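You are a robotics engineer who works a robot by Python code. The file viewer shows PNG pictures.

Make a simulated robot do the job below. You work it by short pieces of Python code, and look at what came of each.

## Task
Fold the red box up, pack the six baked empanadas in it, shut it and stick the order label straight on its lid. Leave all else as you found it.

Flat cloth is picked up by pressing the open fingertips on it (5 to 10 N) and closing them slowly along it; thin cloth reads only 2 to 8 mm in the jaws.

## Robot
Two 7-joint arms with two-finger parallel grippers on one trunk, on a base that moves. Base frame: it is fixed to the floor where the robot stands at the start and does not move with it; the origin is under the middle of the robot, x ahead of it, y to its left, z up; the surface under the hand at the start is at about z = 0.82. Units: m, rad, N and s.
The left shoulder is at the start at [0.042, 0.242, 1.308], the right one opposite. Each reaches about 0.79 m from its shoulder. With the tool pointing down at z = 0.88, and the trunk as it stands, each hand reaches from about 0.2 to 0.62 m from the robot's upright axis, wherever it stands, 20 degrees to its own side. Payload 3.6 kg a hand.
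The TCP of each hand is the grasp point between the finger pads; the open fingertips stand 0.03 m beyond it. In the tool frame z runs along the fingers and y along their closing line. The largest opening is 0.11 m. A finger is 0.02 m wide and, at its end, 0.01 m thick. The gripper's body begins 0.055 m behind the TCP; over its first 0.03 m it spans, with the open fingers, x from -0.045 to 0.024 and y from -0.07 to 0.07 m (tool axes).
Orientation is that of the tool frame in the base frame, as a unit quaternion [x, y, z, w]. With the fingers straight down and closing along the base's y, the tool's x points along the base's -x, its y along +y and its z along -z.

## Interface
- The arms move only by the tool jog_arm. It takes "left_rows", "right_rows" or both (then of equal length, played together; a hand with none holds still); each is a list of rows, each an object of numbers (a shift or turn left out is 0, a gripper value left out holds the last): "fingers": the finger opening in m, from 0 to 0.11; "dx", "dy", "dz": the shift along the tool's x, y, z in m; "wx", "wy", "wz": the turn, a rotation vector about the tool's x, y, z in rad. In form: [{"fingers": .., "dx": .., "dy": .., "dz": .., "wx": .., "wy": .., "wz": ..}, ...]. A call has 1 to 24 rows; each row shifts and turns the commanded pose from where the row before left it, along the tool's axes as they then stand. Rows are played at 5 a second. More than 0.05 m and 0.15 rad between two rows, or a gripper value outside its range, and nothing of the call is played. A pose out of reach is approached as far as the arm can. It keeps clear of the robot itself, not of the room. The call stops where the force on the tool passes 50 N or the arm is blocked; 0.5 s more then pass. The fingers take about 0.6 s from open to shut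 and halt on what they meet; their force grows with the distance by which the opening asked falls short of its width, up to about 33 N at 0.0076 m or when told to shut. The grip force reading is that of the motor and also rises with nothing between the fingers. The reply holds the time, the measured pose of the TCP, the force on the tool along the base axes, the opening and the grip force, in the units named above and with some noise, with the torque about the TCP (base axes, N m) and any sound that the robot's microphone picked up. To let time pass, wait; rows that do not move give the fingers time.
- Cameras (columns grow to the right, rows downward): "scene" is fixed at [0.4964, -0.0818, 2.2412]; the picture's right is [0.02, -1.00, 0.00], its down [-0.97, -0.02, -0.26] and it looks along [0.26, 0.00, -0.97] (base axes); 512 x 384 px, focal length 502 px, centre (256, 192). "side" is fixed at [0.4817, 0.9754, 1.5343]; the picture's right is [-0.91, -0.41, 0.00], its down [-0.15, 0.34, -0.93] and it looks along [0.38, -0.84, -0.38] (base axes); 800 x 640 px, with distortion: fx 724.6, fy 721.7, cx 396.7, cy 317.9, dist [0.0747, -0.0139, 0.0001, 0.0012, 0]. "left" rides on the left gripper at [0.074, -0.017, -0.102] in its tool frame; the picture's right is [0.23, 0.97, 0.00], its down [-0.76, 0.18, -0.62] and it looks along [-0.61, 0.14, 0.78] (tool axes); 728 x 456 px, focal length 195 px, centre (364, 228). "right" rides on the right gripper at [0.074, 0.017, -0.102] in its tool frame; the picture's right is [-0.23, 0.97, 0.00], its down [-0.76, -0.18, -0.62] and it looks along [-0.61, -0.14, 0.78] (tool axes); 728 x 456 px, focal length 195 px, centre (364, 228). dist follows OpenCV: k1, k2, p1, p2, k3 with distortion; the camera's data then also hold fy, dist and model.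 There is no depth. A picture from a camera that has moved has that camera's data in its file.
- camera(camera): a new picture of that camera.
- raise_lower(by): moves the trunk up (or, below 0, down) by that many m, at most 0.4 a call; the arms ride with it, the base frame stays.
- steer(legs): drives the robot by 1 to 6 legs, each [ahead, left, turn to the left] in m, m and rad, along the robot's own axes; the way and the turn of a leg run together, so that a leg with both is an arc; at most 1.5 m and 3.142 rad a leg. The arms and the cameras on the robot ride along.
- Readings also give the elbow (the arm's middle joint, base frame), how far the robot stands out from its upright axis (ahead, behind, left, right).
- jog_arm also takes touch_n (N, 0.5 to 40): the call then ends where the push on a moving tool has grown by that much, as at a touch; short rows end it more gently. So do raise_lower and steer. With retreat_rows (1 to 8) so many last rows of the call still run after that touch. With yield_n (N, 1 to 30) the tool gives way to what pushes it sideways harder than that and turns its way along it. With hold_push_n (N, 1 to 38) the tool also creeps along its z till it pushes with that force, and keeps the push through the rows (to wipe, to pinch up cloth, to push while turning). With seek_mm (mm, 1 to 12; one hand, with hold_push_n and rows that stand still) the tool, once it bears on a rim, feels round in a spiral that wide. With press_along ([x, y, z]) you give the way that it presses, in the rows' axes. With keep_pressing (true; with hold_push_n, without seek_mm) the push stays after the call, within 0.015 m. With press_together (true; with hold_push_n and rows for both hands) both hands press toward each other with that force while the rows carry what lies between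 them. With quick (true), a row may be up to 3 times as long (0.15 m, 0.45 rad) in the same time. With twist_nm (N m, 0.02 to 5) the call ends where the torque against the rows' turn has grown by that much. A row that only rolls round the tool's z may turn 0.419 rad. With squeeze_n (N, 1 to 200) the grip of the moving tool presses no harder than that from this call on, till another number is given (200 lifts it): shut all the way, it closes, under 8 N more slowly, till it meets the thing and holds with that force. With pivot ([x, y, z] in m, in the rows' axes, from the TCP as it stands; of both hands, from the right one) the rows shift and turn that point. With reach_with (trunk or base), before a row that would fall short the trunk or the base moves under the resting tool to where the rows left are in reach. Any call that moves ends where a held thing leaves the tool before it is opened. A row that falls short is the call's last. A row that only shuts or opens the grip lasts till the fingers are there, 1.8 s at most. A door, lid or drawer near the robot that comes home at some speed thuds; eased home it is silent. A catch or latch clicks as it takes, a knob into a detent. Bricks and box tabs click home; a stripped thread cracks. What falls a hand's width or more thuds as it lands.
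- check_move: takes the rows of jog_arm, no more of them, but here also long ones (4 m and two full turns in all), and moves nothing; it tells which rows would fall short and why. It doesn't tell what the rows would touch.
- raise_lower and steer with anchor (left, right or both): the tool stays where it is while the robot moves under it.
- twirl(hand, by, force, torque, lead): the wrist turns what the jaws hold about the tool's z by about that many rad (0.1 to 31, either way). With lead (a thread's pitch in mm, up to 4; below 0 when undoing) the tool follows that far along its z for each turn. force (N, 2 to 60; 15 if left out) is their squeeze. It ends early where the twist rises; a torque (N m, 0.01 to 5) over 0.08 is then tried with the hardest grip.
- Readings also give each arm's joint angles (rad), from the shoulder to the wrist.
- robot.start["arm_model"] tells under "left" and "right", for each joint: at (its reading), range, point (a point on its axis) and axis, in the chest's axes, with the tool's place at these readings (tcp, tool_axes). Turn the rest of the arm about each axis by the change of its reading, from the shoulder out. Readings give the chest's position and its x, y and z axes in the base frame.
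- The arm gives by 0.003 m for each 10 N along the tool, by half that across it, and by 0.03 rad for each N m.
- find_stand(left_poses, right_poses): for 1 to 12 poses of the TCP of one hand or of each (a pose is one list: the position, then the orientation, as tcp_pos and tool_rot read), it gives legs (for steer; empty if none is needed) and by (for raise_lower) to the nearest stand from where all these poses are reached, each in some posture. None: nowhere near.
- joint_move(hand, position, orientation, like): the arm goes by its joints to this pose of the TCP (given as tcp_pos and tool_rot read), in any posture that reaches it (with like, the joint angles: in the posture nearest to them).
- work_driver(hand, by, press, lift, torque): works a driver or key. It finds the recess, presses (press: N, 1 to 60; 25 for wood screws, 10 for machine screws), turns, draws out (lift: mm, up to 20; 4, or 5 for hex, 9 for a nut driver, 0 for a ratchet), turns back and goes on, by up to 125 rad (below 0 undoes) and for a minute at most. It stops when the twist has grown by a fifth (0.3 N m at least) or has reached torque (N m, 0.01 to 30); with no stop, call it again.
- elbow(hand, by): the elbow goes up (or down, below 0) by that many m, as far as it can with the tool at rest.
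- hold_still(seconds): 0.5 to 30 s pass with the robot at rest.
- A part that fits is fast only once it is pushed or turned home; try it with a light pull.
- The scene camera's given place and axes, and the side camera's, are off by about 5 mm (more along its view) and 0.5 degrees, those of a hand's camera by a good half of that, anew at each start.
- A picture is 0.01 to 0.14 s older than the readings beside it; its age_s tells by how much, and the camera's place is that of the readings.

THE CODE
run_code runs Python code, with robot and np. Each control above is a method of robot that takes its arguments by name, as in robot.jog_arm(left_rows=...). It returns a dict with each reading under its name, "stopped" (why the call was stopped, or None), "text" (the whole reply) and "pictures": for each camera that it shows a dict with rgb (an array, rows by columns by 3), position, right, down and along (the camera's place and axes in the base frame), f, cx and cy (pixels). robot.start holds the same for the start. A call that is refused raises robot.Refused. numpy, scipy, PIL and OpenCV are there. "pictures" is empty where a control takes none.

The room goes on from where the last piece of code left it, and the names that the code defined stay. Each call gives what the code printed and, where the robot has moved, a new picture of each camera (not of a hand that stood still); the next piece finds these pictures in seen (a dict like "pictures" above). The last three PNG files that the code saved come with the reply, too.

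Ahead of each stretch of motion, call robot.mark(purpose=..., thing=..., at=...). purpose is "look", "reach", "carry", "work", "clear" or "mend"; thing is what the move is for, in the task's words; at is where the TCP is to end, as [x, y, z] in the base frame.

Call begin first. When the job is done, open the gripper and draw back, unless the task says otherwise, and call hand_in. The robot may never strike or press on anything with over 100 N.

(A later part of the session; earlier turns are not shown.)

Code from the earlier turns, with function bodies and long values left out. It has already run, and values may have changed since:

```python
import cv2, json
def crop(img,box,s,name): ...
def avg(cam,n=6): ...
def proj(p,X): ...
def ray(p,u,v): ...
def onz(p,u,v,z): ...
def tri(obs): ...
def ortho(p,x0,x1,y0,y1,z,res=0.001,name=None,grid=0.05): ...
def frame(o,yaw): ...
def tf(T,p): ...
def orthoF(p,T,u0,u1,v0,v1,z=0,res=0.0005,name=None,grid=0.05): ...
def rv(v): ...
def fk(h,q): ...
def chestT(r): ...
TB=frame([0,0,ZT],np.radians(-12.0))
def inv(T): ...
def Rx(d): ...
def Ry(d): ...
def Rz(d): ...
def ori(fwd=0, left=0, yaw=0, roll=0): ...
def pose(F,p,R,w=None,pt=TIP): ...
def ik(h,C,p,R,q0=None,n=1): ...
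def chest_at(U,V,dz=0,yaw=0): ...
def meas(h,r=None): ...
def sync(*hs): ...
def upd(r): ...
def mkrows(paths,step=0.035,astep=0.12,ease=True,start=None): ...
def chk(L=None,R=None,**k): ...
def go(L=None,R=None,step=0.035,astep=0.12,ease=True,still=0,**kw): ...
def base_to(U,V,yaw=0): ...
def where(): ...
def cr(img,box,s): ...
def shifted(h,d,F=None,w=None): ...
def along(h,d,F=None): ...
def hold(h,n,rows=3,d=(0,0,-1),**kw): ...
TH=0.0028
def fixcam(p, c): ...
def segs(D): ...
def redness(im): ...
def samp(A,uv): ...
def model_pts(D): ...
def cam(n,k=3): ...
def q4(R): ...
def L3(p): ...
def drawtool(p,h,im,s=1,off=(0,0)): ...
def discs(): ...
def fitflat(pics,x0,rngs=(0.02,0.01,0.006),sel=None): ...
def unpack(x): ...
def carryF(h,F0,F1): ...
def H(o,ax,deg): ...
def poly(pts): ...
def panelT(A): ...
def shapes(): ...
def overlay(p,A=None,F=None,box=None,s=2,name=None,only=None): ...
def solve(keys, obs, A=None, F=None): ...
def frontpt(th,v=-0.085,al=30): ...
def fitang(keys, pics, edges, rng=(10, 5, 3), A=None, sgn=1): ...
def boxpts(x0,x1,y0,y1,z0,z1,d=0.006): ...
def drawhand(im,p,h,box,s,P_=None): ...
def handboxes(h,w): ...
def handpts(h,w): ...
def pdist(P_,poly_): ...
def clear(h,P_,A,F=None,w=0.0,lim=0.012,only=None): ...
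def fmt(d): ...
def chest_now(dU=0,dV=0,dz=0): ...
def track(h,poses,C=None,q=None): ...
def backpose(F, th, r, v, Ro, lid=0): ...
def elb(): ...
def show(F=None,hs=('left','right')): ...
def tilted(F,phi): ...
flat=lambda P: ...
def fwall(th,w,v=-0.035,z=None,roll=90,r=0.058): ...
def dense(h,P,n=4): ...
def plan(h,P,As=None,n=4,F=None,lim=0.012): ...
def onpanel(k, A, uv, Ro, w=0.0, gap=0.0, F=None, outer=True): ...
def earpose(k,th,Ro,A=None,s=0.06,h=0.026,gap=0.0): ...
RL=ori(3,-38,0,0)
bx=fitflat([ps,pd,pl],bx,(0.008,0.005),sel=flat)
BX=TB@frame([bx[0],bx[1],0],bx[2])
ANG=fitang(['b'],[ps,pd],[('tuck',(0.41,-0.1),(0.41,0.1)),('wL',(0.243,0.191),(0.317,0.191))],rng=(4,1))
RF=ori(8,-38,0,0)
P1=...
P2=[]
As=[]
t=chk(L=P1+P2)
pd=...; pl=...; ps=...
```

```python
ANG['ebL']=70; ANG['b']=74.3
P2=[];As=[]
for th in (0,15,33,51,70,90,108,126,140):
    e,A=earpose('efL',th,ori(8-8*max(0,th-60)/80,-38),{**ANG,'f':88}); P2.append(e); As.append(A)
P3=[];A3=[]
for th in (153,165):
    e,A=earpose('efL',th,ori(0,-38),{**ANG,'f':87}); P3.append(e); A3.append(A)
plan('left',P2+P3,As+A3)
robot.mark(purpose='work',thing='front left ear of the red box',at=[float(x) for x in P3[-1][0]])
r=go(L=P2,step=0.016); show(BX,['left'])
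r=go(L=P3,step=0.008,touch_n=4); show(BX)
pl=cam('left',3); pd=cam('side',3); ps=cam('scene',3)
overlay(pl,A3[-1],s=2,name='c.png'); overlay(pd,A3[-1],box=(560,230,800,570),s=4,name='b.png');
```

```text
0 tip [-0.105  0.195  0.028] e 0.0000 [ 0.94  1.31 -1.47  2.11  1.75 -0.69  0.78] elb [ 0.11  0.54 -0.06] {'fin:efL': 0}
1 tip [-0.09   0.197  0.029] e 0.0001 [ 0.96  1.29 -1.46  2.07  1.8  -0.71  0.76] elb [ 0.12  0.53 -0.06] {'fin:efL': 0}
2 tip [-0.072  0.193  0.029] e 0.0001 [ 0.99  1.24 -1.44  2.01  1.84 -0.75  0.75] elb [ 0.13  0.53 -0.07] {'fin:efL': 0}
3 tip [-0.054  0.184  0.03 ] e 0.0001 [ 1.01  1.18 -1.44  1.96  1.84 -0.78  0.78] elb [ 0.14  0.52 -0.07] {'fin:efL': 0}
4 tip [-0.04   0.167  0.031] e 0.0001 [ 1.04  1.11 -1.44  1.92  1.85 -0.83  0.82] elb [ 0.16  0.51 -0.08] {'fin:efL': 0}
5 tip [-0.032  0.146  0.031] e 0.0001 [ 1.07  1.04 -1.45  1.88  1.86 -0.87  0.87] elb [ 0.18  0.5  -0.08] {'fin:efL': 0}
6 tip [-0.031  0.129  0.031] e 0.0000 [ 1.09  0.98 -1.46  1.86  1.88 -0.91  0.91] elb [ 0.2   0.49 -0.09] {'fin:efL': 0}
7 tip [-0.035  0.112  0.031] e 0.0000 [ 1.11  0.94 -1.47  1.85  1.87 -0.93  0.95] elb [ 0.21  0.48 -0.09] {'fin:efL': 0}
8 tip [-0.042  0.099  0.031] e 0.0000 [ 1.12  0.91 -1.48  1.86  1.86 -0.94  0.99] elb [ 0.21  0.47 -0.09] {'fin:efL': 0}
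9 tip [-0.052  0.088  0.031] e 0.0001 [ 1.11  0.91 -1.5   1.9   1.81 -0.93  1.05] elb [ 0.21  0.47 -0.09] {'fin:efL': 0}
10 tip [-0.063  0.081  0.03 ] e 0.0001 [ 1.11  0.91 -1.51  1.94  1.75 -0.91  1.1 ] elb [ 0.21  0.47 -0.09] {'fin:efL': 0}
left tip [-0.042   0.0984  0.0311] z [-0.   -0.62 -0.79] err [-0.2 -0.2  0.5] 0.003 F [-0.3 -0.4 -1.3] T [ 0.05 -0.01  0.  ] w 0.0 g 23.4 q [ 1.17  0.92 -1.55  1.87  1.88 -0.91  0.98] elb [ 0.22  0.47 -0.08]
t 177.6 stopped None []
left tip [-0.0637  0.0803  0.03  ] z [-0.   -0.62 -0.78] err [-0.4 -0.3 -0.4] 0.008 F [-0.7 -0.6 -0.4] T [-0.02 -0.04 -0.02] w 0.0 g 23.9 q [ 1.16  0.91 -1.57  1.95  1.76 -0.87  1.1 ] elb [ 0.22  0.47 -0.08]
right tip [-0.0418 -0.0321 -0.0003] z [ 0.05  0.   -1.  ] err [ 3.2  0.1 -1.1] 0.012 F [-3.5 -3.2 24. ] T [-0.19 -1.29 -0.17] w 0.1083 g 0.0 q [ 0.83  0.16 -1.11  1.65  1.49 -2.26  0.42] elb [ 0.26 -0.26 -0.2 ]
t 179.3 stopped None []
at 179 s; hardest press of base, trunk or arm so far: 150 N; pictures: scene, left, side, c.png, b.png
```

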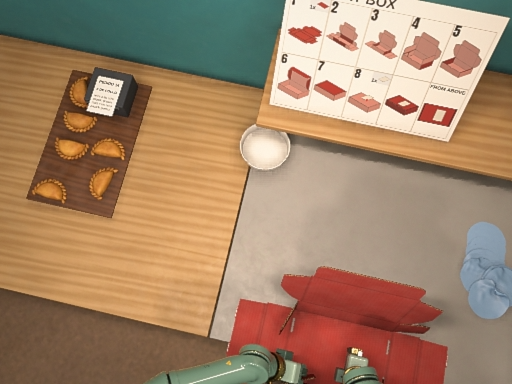

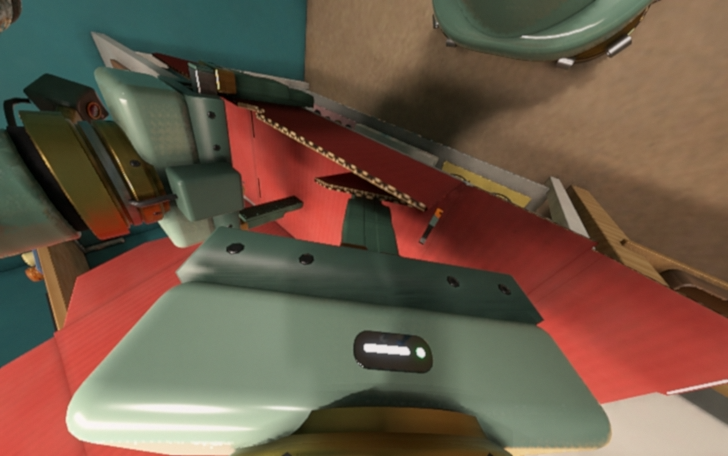

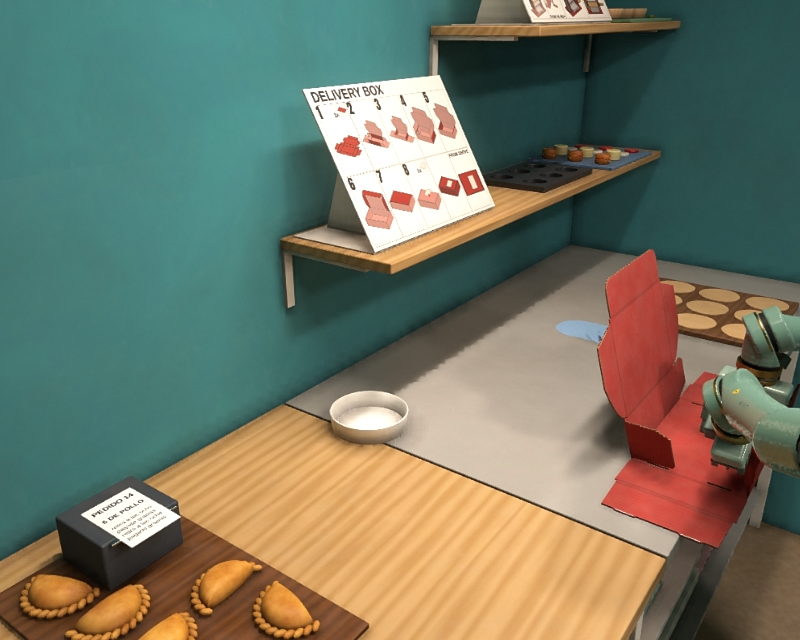

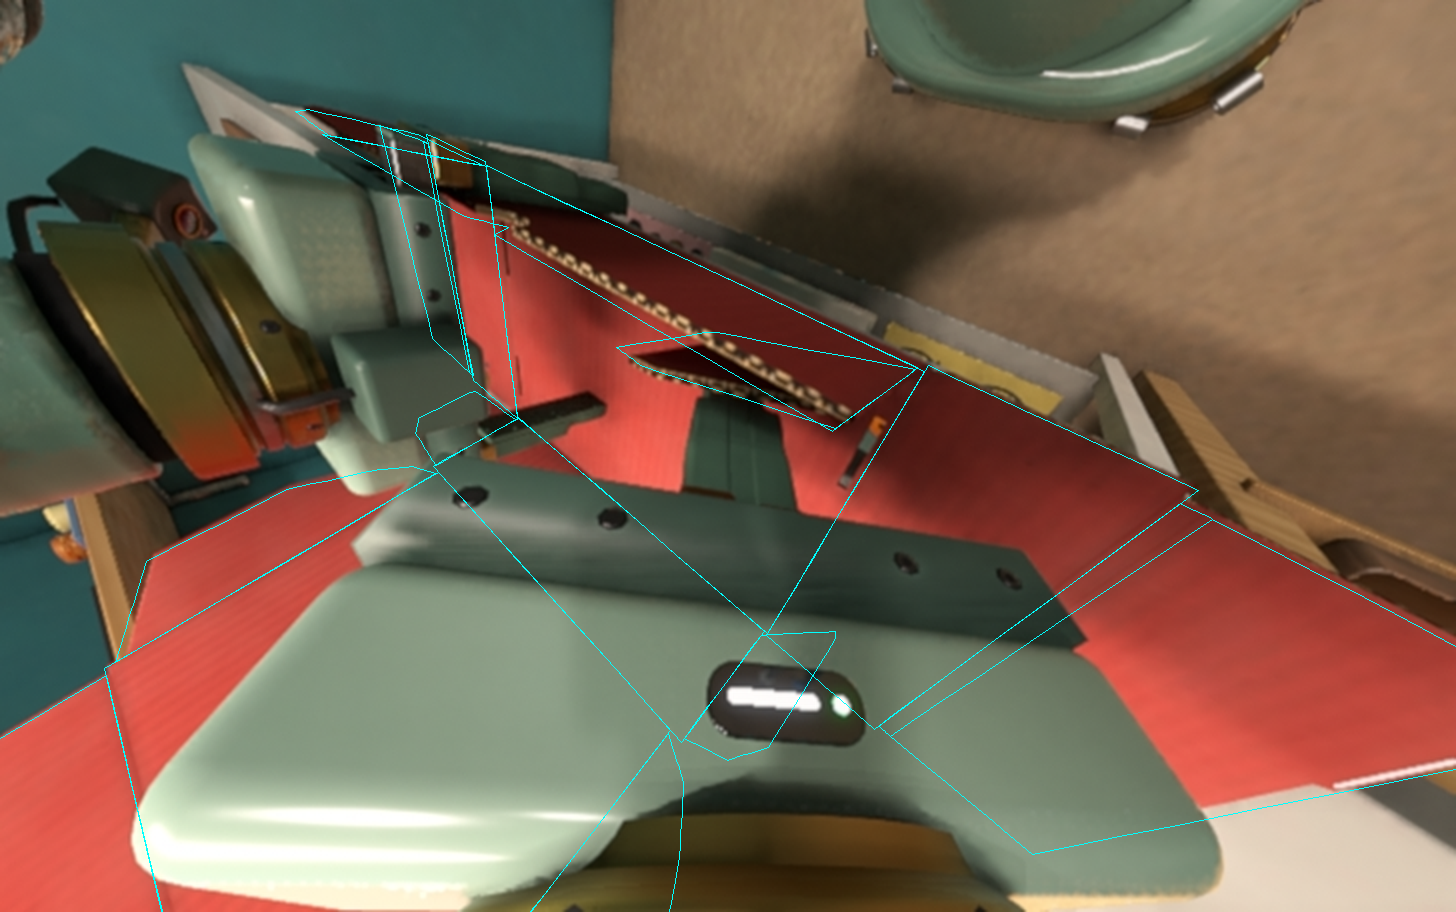

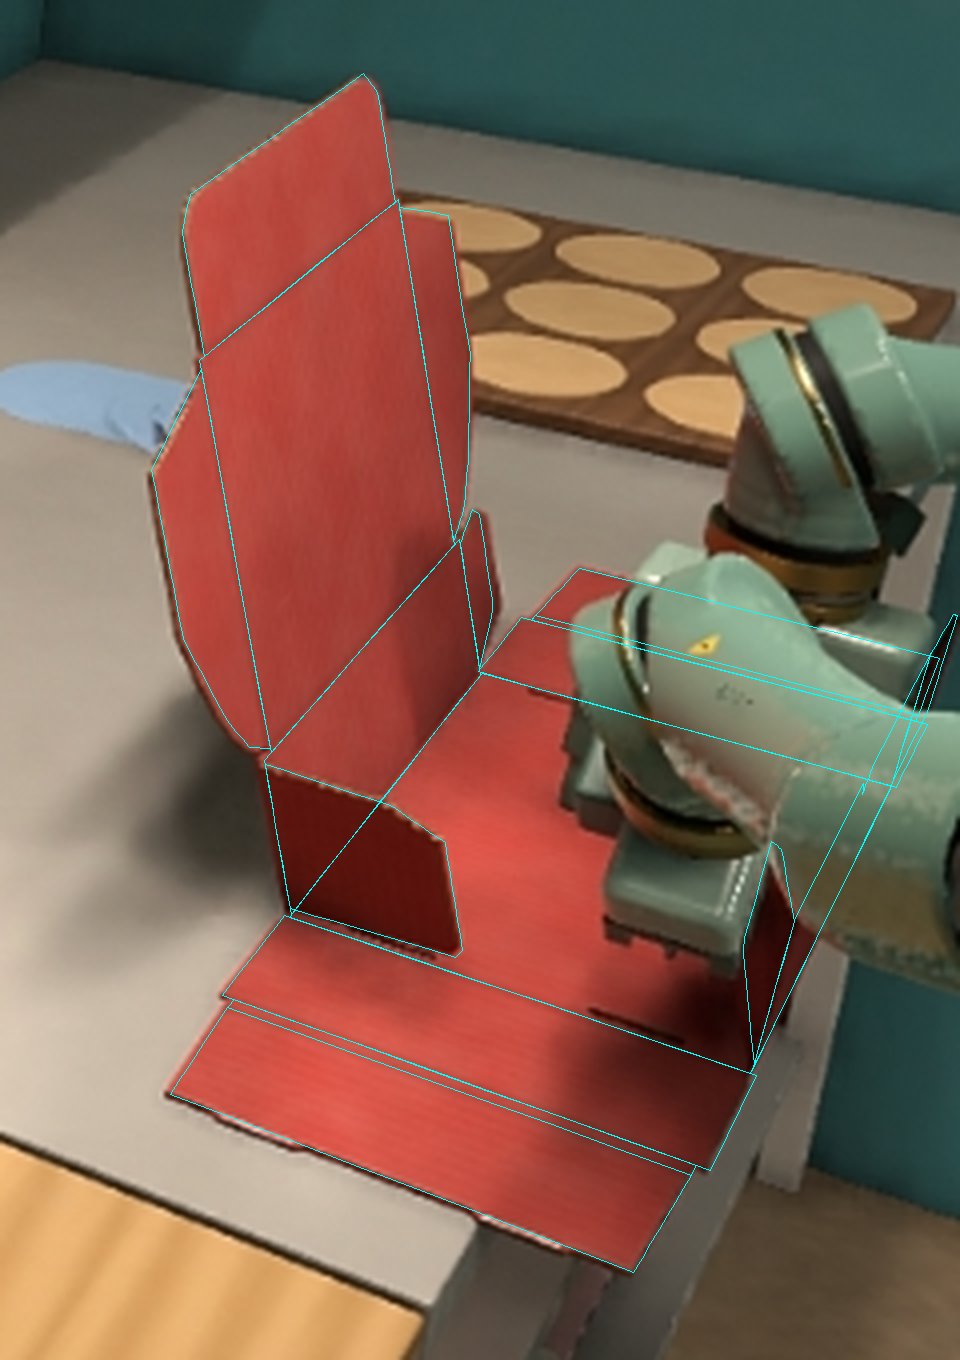

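```python
def sidept(sg,phi,u,lam,s=0.014,gap=0.0,w=0.0):
    # inner finger's back under the free edge of the flat side flap, raised by phi
    t=np.radians(phi); l=np.radians(lam); L=0.1513
    e=np.array([0.1375+L*np.cos(t)+TH*np.sin(t),TH+L*np.sin(t)-TH*np.cos(t)])
    p=e+s*np.array([-np.sin(l),-np.cos(l)])+gap*np.array([np.cos(l),-np.sin(l)])
    return pose(BX,[u,sg*p[0],p[1]],ori(0,-sg*lam),w,[0,-sg*(w/2+0.0095),0.03])
R0=ori(0,-38); ANG['f']=84
P1=[earpose('efL',172,R0,ANG)[0]]
P2=[earpose('efL',th,R0,ANG,gap=0.002)[0] for th in (145,118,92)]+[pose(BX,[-0.045,0.20,0.032],ori(0,-37)),pose(BX,[-0.068,0.295,0.028],ori(0,-35)),pose(BX,[-0.07,0.31,0.004],ori(0,-35)),sidept(1,0,-0.07,35,gap=0.010)]
ANG['efL']=85
plan('left',P1+P2,[{**ANG,'efL':t} for t in (172,145,118,92)]+[None]*4)
t=chk(L=P1+P2)
if 'every row' in t:
    r=go(L=P1,step=0.008); show(BX,['left'])
    robot.mark(purpose='reach',thing='left side wall of the red box',at=[float(x) for x in P2[-1][0]])
    r=go(L=P2,step=0.028); show(BX)
    pl=cam('left',3); pd=cam('side',4); ps=cam('scene',4)
    overlay(pl,s=2,name='c.png'); overlay(pd,box=(560,230,800,570),s=4,name='b.png'); overlay(ps,box=(200,240,480,384),s=5,name='a.png')
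```

```text
0 tip [-0.073  0.077  0.031] e 0.0001 [ 1.16  0.92 -1.58  1.98  1.72 -0.87  1.14] elb [ 0.21  0.47 -0.08] {'fin:f': 11, 'fin:efL': 0}
1 tip [-0.046  0.095  0.034] e 0.0000 [ 1.18  0.92 -1.55  1.89  1.86 -0.91  1.01] elb [ 0.22  0.47 -0.08] {'fin:efL': 2}
2 tip [-0.034  0.121  0.035] e 0.0000 [ 1.18  0.96 -1.53  1.84  1.97 -0.94  0.9 ] elb [ 0.21  0.48 -0.08] {'fin:efL': 2}
3 tip [-0.034  0.146  0.035] e 0.0001 [ 1.16  1.01 -1.51  1.82  2.03 -0.96  0.81] elb [ 0.19  0.49 -0.07] {'fin:efL': 2}
4 tip [-0.045  0.2    0.032] e 0.0000 [ 1.13  1.14 -1.49  1.82  2.13 -1.01  0.67] elb [ 0.16  0.51 -0.06] {'fin:efL': 8}
5 tip [-0.068  0.295  0.028] e 0.0000 [ 1.08  1.32 -1.47  1.75  2.3  -1.1   0.41] elb [ 0.11  0.54 -0.05] {}
6 tip [-0.07   0.31   0.004] e 0.0000 [ 1.03  1.3  -1.47  1.67  2.33 -1.07  0.31] elb [ 0.12  0.53 -0.05] {}
7 tip [-0.07   0.297 -0.023] e 0.0001 [ 0.99  1.24 -1.49  1.64  2.29 -1.01  0.28] elb [ 0.13  0.53 -0.07] {'fin:iL': 6}
check: every row is in reach
left tip [-0.072   0.0776  0.0306] z [-0.   -0.62 -0.79] err [ 0.6  0.2 -0.3] 0.003 F [ 0.8  0.2 -0.2] T [-0.03 -0.03 -0.01] w 0.0 g 24.4 q [ 1.16  0.92 -1.58  1.99  1.72 -0.86  1.14] elb [ 0.21  0.47 -0.09]
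t 180.3 stopped None []
left tip [-0.0705  0.2964 -0.0231] z [-0.   -0.58 -0.82] err [-0.5 -0.3 -0.5] 0.004 F [-0.2 -0.5  0.4] T [-0.01 -0.03  0.02] w 0.0 g 24.4 q [ 0.99  1.24 -1.49  1.63  2.3  -1.    0.28] elb [ 0.13  0.52 -0.07]
right tip [-0.0418 -0.032  -0.0003] z [ 0.05  0.01 -1.  ] err [ 3.2  0.1 -1.1] 0.01 F [-4.4 -3.8 22.4] T [-0.11 -1.3  -0.19] w 0.1082 g 0.0 q [ 0.83  0.16 -1.1   1.65  1.49 -2.25  0.41] elb [ 0.26 -0.27 -0.2 ]
t 183.0 stopped None []
at 183 s; hardest press of base, trunk or arm so far: 150 N; pictures: scene, left, side, c.png, b.png, a.png
```

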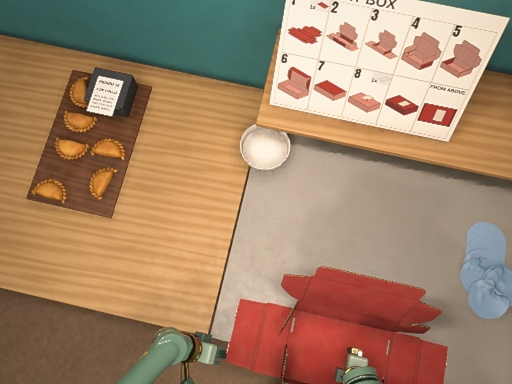

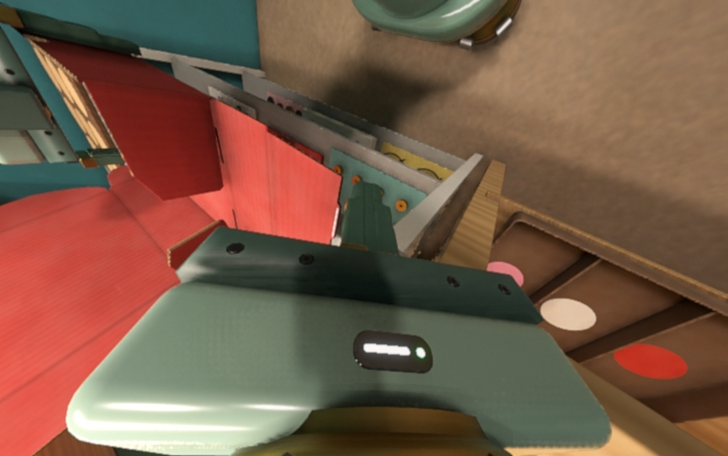

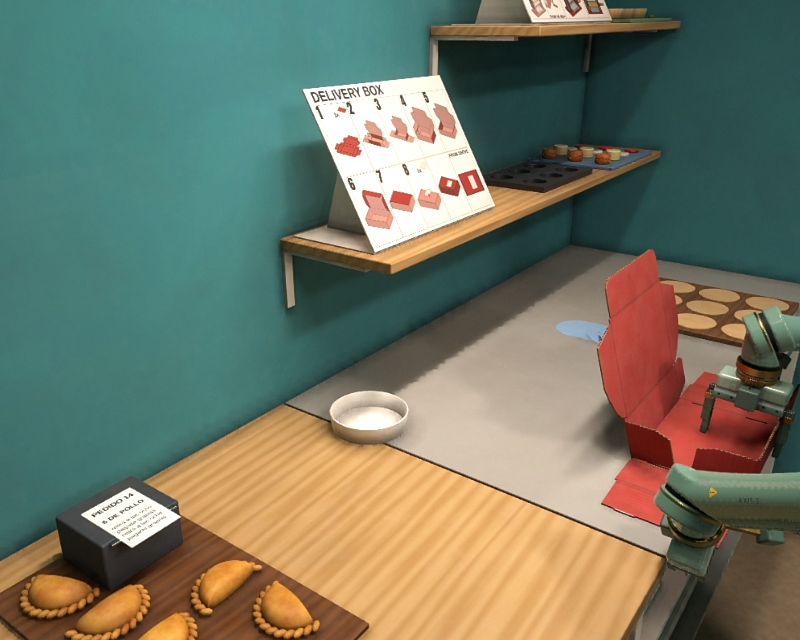

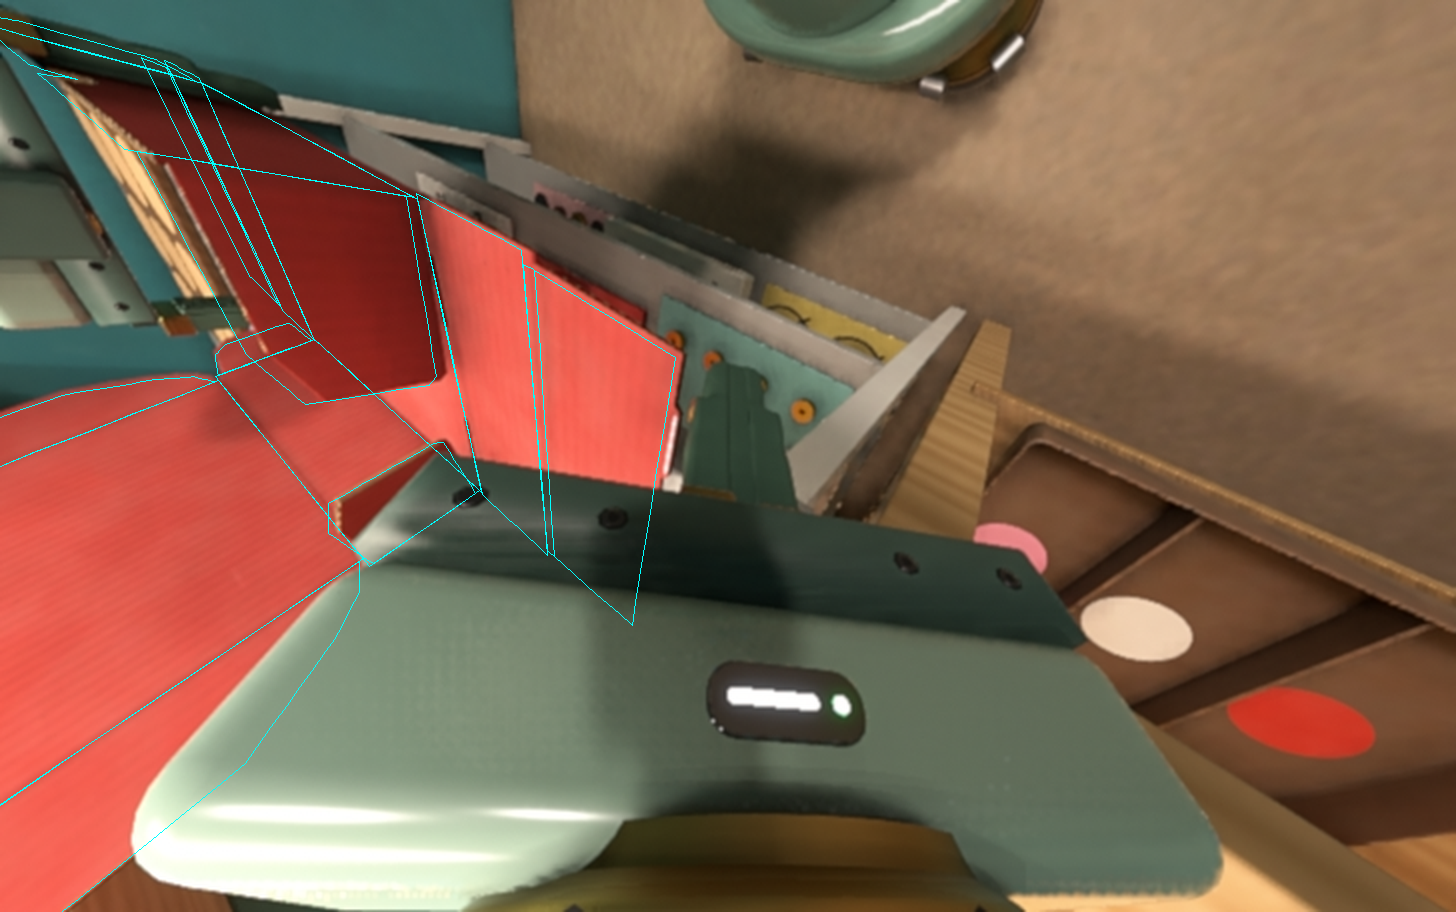

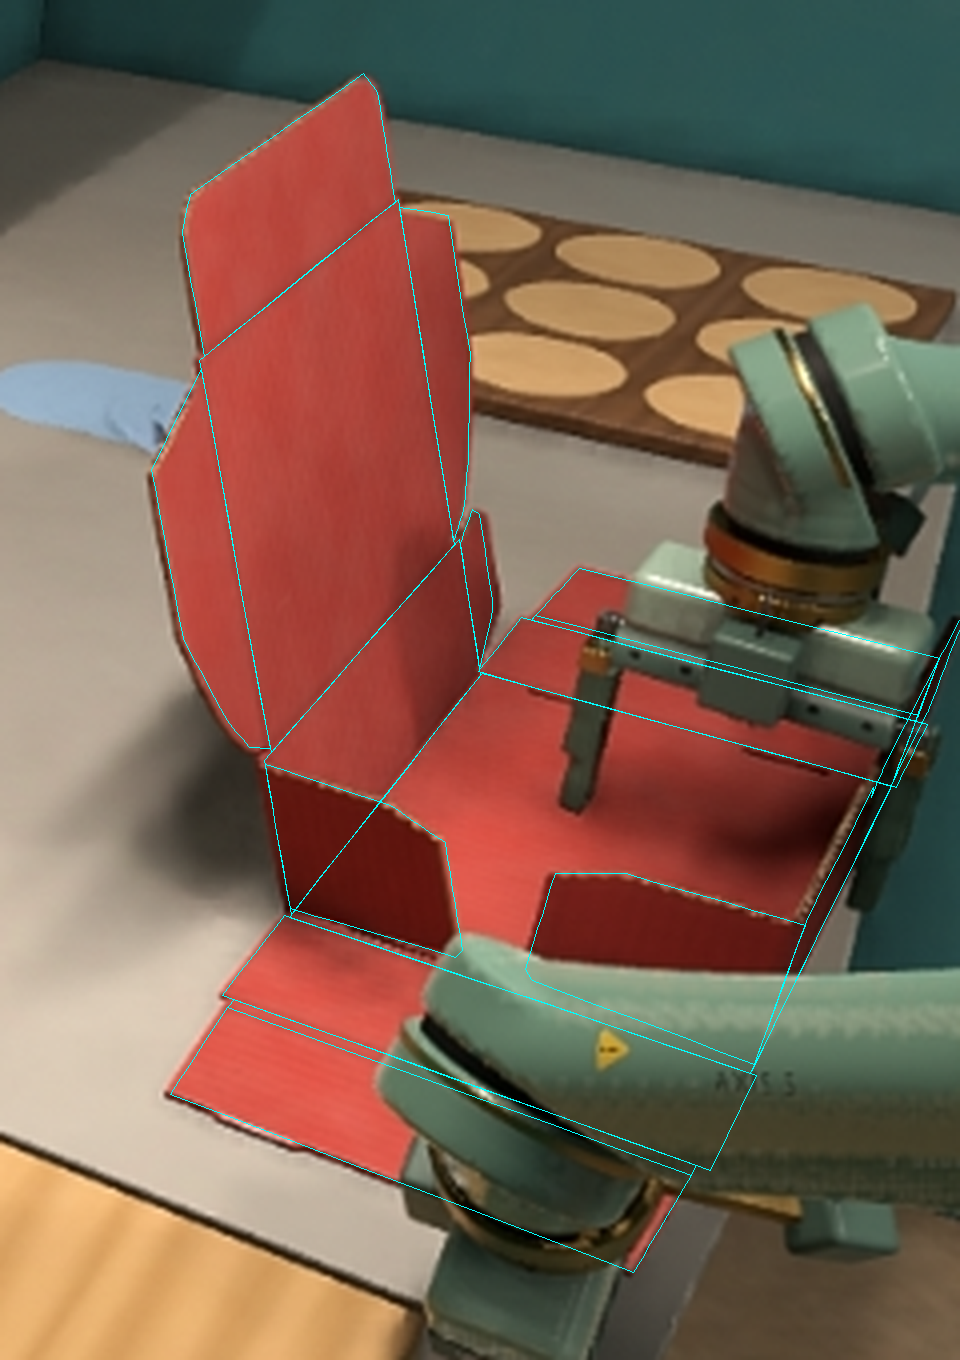

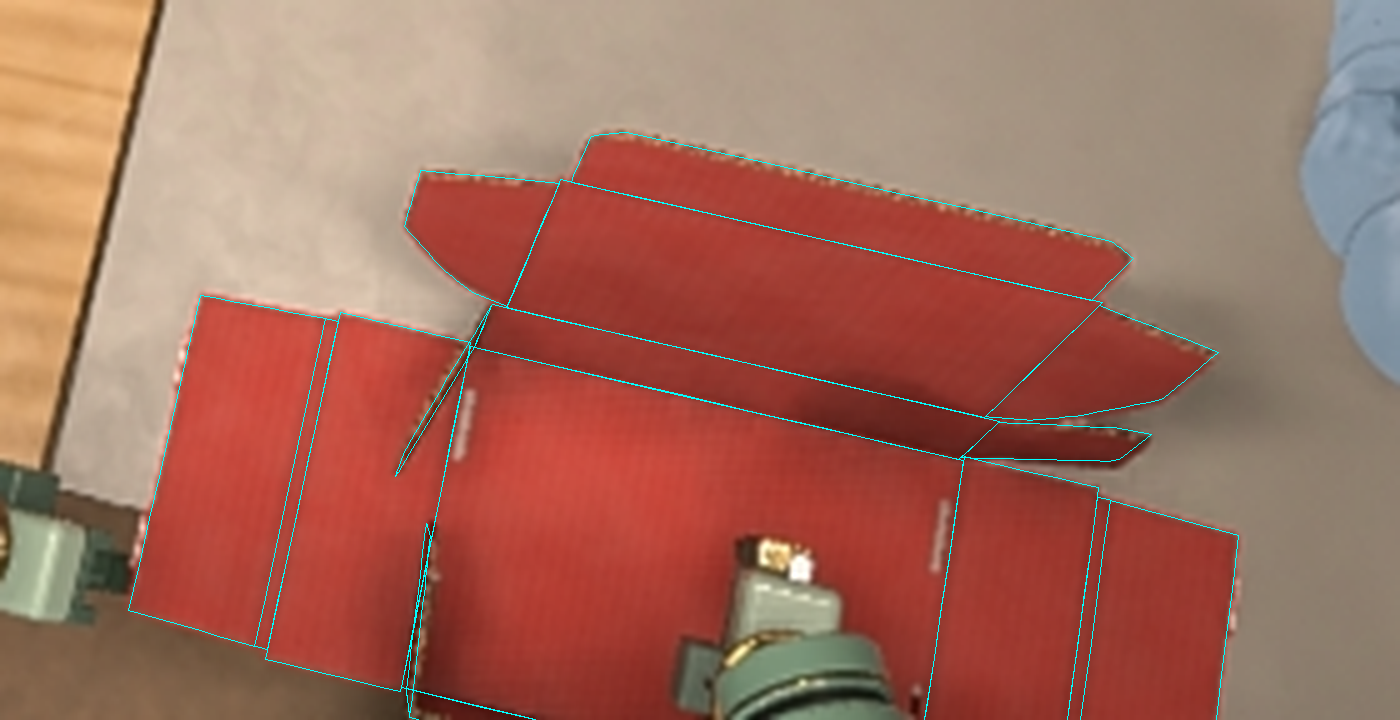

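```python
def rollpt(sg,o,psi,u,lam,w,d=0.055,gap=0.0,rr=None):
    n_='L' if sg>0 else 'R'; rr=psi/2 if rr is None else rr
    A={**ANG,'o'+n_:o,'r'+n_:rr,'i'+n_:psi-rr}; T=BX@panelT(A)['i'+n_]; Rw=BX[:3,:3]@ori(0,-sg*lam); n=T[:3,2]
    tip=np.array([[0,-sg*w/2,0.03],[0,-sg*(w/2+0.0095),0.03]]); c0=tip.mean(0); off=max((tip-c0)@Rw.T@n)
    c=tf(T,[u,sg*(0.2185+d),0])-n*(off+gap); return (c-Rw@c0,Rw,w),A
P=[sidept(1,t,-0.07,35) for t in (0,5,12,22,33,44,54)]; As=[{**ANG,'oL':t} for t in (0,5,12,22,33,44,54)]
for o,u,lam in ((63,-0.068,35),(72,-0.055,35),(80,-0.028,33),(87,-0.004,30)):
    p_,A=rollpt(1,o,0,u,lam,0.0,d=0.057); P.append(p_); As.append(A)
plan('left',P,As)
t=chk(L=P)
if 'every row' in t:
    robot.mark(purpose='work',thing='left side wall of the red box',at=[float(x) for x in P[-1][0]])
    r=go(L=P[:6],step=0.014); show(BX)
    pl=cam('left',3); pd=cam('side',3); ps=cam('scene',3)
    overlay(pl,As[5],s=2,name='c.png'); overlay(pd,As[5],box=(560,230,800,570),s=4,name='b.png'); overlay(ps,As[5],box=(200,240,480,384),s=5,name='a.png')
```

```text
0 tip [-0.07   0.289 -0.017] e 0.0001 [ 1.    1.24 -1.49  1.67  2.27 -1.    0.32] elb [ 0.13  0.53 -0.07] {'fin:iL': 0}
1 tip [-0.07   0.288 -0.004] e 0.0000 [ 1.03  1.26 -1.49  1.7   2.26 -1.02  0.36] elb [ 0.13  0.53 -0.06] {'fin:iL': 0}
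2 tip [-0.07   0.286  0.015] e 0.0001 [ 1.06  1.29 -1.48  1.75  2.26 -1.05  0.41] elb [ 0.12  0.53 -0.05] {'fin:iL': 0}
3 tip [-0.07   0.279  0.04 ] e 0.0001 [ 1.11  1.32 -1.47  1.82  2.26 -1.08  0.49] elb [ 0.12  0.54 -0.04] {'fin:iL': 0}
4 tip [-0.07   0.266  0.066] e 0.0000 [ 1.16  1.34 -1.46  1.89  2.24 -1.12  0.6 ] elb [ 0.11  0.54 -0.04] {'fin:iL': 0}
5 tip [-0.07   0.248  0.089] e 0.0000 [ 1.2   1.34 -1.45  1.96  2.23 -1.15  0.71] elb [ 0.11  0.54 -0.03] {'fin:iL': 0}
6 tip [-0.07   0.228  0.107] e 0.0001 [ 1.24  1.32 -1.44  2.01  2.2  -1.17  0.81] elb [ 0.12  0.54 -0.03] {'fin:iL': 0}
7 tip [-0.068  0.211  0.12 ] e 0.0001 [ 1.28  1.29 -1.43  2.05  2.18 -1.18  0.9 ] elb [ 0.13  0.53 -0.03] {'fin:iL': 0}
8 tip [-0.055  0.191  0.129] e 0.0001 [ 1.31  1.22 -1.43  2.03  2.17 -1.2   0.98] elb [ 0.15  0.53 -0.03] {'fin:iL': 0}
9 tip [-0.028  0.173  0.135] e 0.0000 [ 1.37  1.11 -1.43  1.96  2.16 -1.26  1.07] elb [ 0.18  0.51 -0.03] {'fin:iL': 0}
10 tip [-0.004  0.156  0.138] e 0.0000 [ 1.42  1.   -1.45  1.88  2.14 -1.32  1.15] elb [ 0.21  0.49 -0.03] {'fin:iL': 0}
check: every row is in reach
left tip [-0.0692  0.2497  0.0892] z [ 0.   -0.57 -0.82] err [0.8 1.7 0.3] 0.001 F [-1.   1.9 -0.1] T [0. 0. 0.] w 0.0 g 24.1 q [ 1.18  1.34 -1.42  1.96  2.22 -1.16  0.71] elb [ 0.12  0.54 -0.03]
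right tip [-0.0417 -0.032  -0.0003] z [ 0.05  0.   -1.  ] err [ 3.2  0.2 -1.1] 0.012 F [-3.7 -3.6 22.8] T [-0.16 -1.31 -0.2 ] w 0.1082 g 0.0 q [ 0.83  0.16 -1.1   1.65  1.48 -2.25  0.41] elb [ 0.26 -0.27 -0.2 ]
t 185.5 stopped None []
at 186 s; hardest press of base, trunk or arm so far: 150 N; pictures: scene, left, side, c.png, b.png, a.png
```

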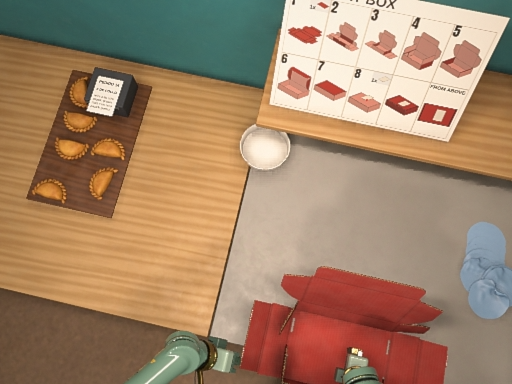

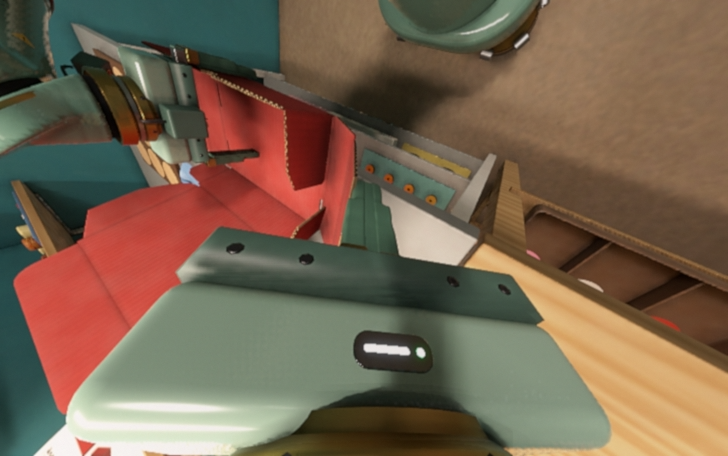

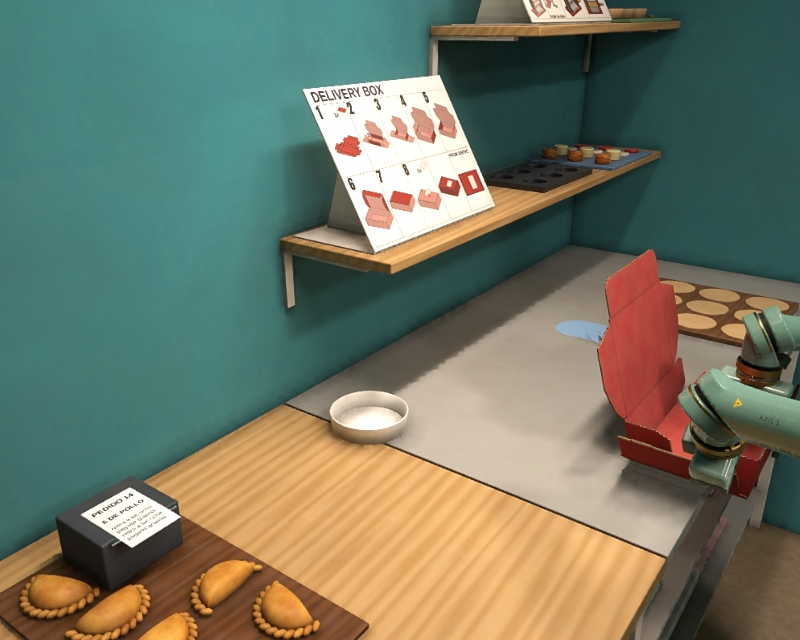

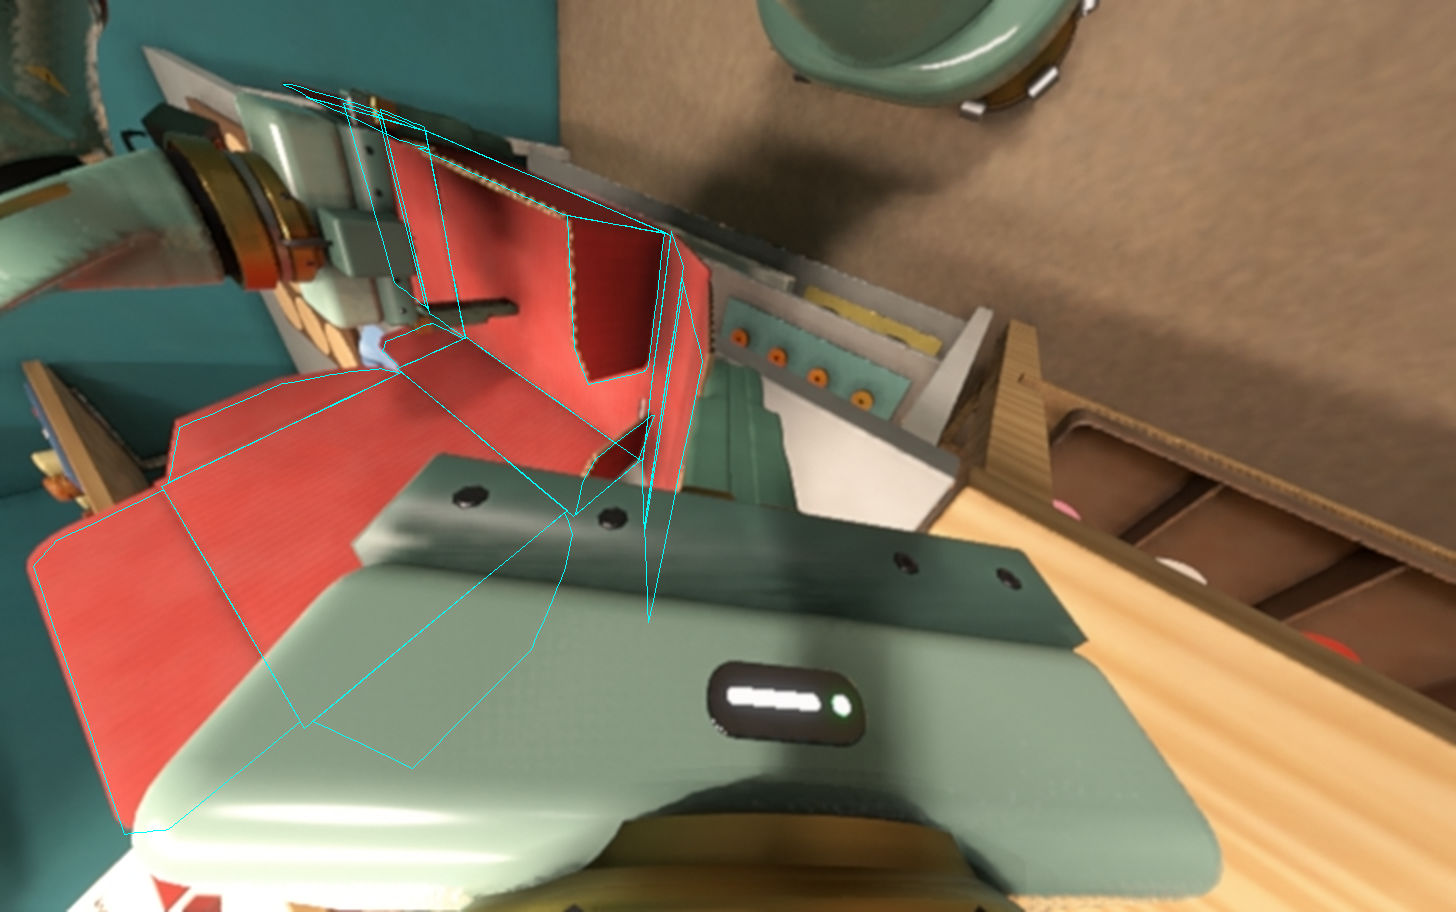

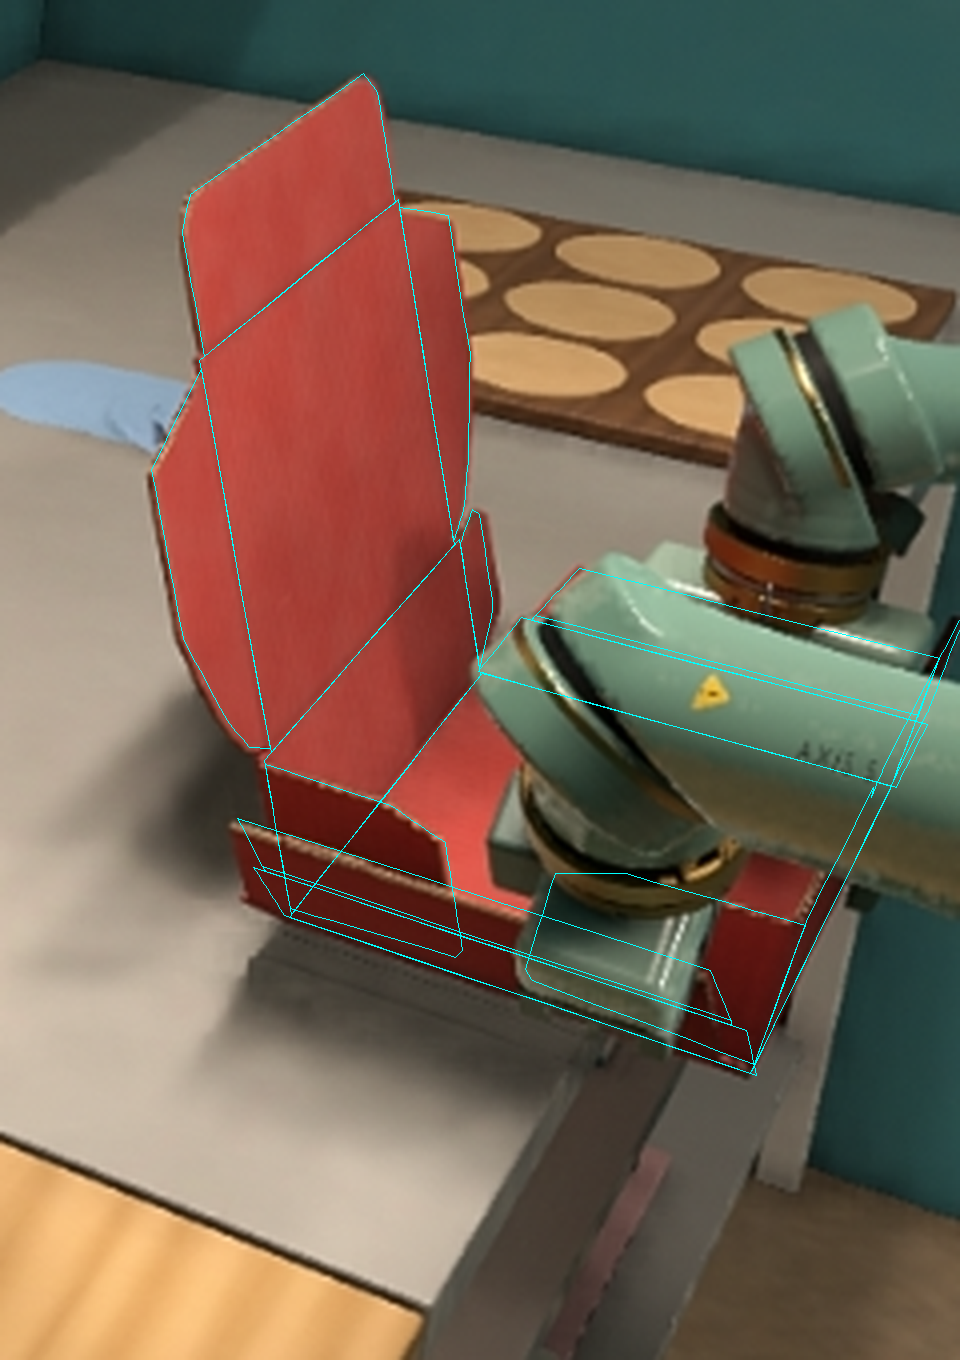

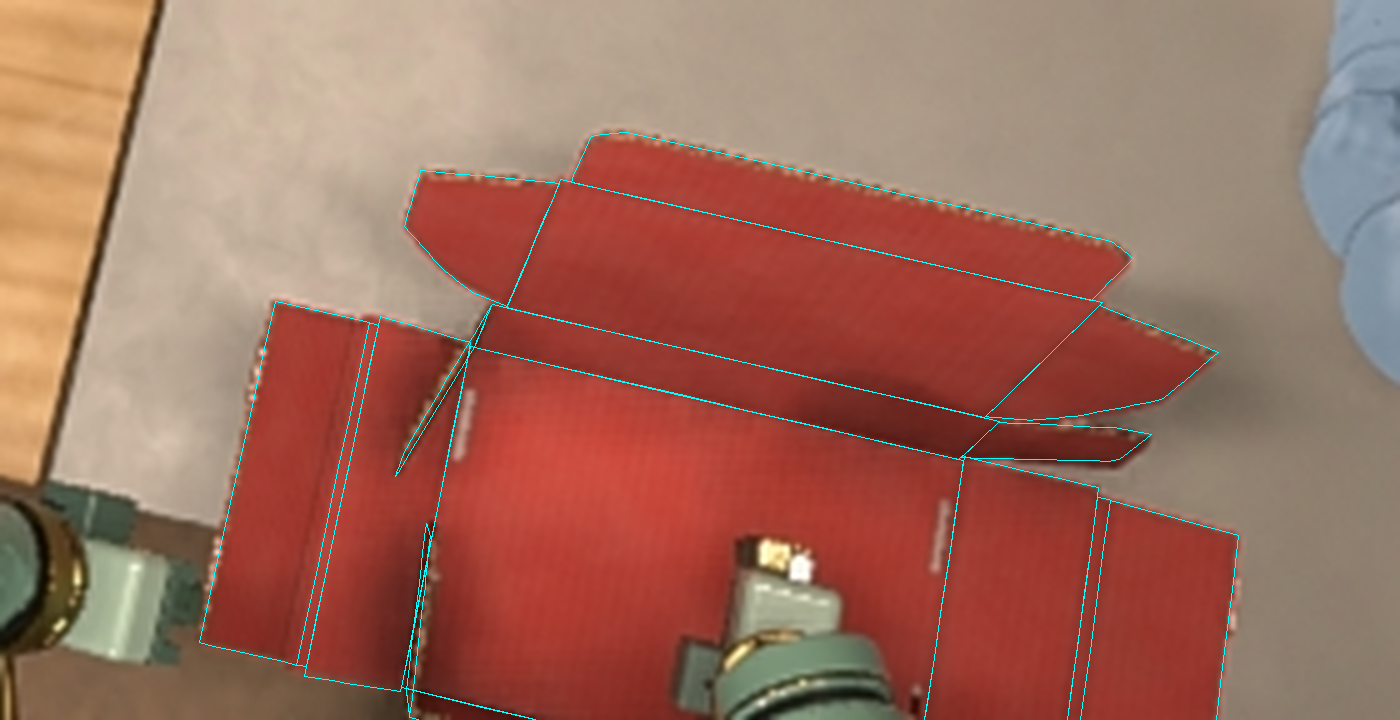

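```python
def fitside(n_,pics,o0,psi0,edges=None,ro=12,rp=25):
    sg=1 if n_=='L' else -1
    edges=edges or [('o'+n_,(0.093,sg*0.16),(0.093,sg*0.21)),('i'+n_,(0.088,sg*0.22),(0.085,sg*0.288)),('i'+n_,(0.085,sg*0.289),(0.065,sg*0.289)),('i'+n_,(0.03,sg*0.289),(-0.03,sg*0.289)),('o'+n_,(-0.093,sg*0.15),(-0.093,sg*0.21))]
    Gs=[]
    for p in pics:
        g=cv2.GaussianBlur(p['rgb'].astype(np.float32),(0,0),0.8); gx=cv2.Sobel(g,cv2.CV_32F,1,0); gy=cv2.Sobel(g,cv2.CV_32F,0,1); Gs.append(np.sqrt((gx**2+gy**2).sum(2)))
    best=(-1,)
    for o in np.arange(o0-ro,o0+ro+.1,1.0):
        for ps_ in np.arange(psi0-rp,psi0+rp+.1,2.0):
            T=panelT({**ANG,'o'+n_:o,'r'+n_:ps_/2,'i'+n_:ps_/2}); s=0
            for k,a,b in edges:
                W=tf(BX@T[k],np.c_[np.linspace(a,b,12),np.full(12,TH/2)])
                for p,G in zip(pics,Gs): s+=np.sqrt(samp(G,proj(p,W))).mean()
            if s>best[0]: best=(s,o,ps_)
    print('outer',best[1],'psi',best[2]); return {**ANG,'o'+n_:best[1],'r'+n_:best[2]/2,'i'+n_:best[2]/2}
A=fitside('L',[pl,pd,ps],36,18)
overlay(pl,A,box=(200,60,480,260),s=5,name='c.png'); overlay(pd,A,box=(600,400,800,540),s=6,name='b.png');
T=BX@panelT(A)['iL']; p_,R_=meas('left'); print('finger tip edge on inner wall',np.round(tf(inv(T),p_+R_@np.array([0,-0.0095,0.03])),4))
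```

```text
outer 32.0 psi 23.0
finger tip edge on inner wall [-0.0692  0.2787  0.0003]
at 186 s; hardest press of base, trunk or arm so far: 150 N; pictures: c.png, b.png
```

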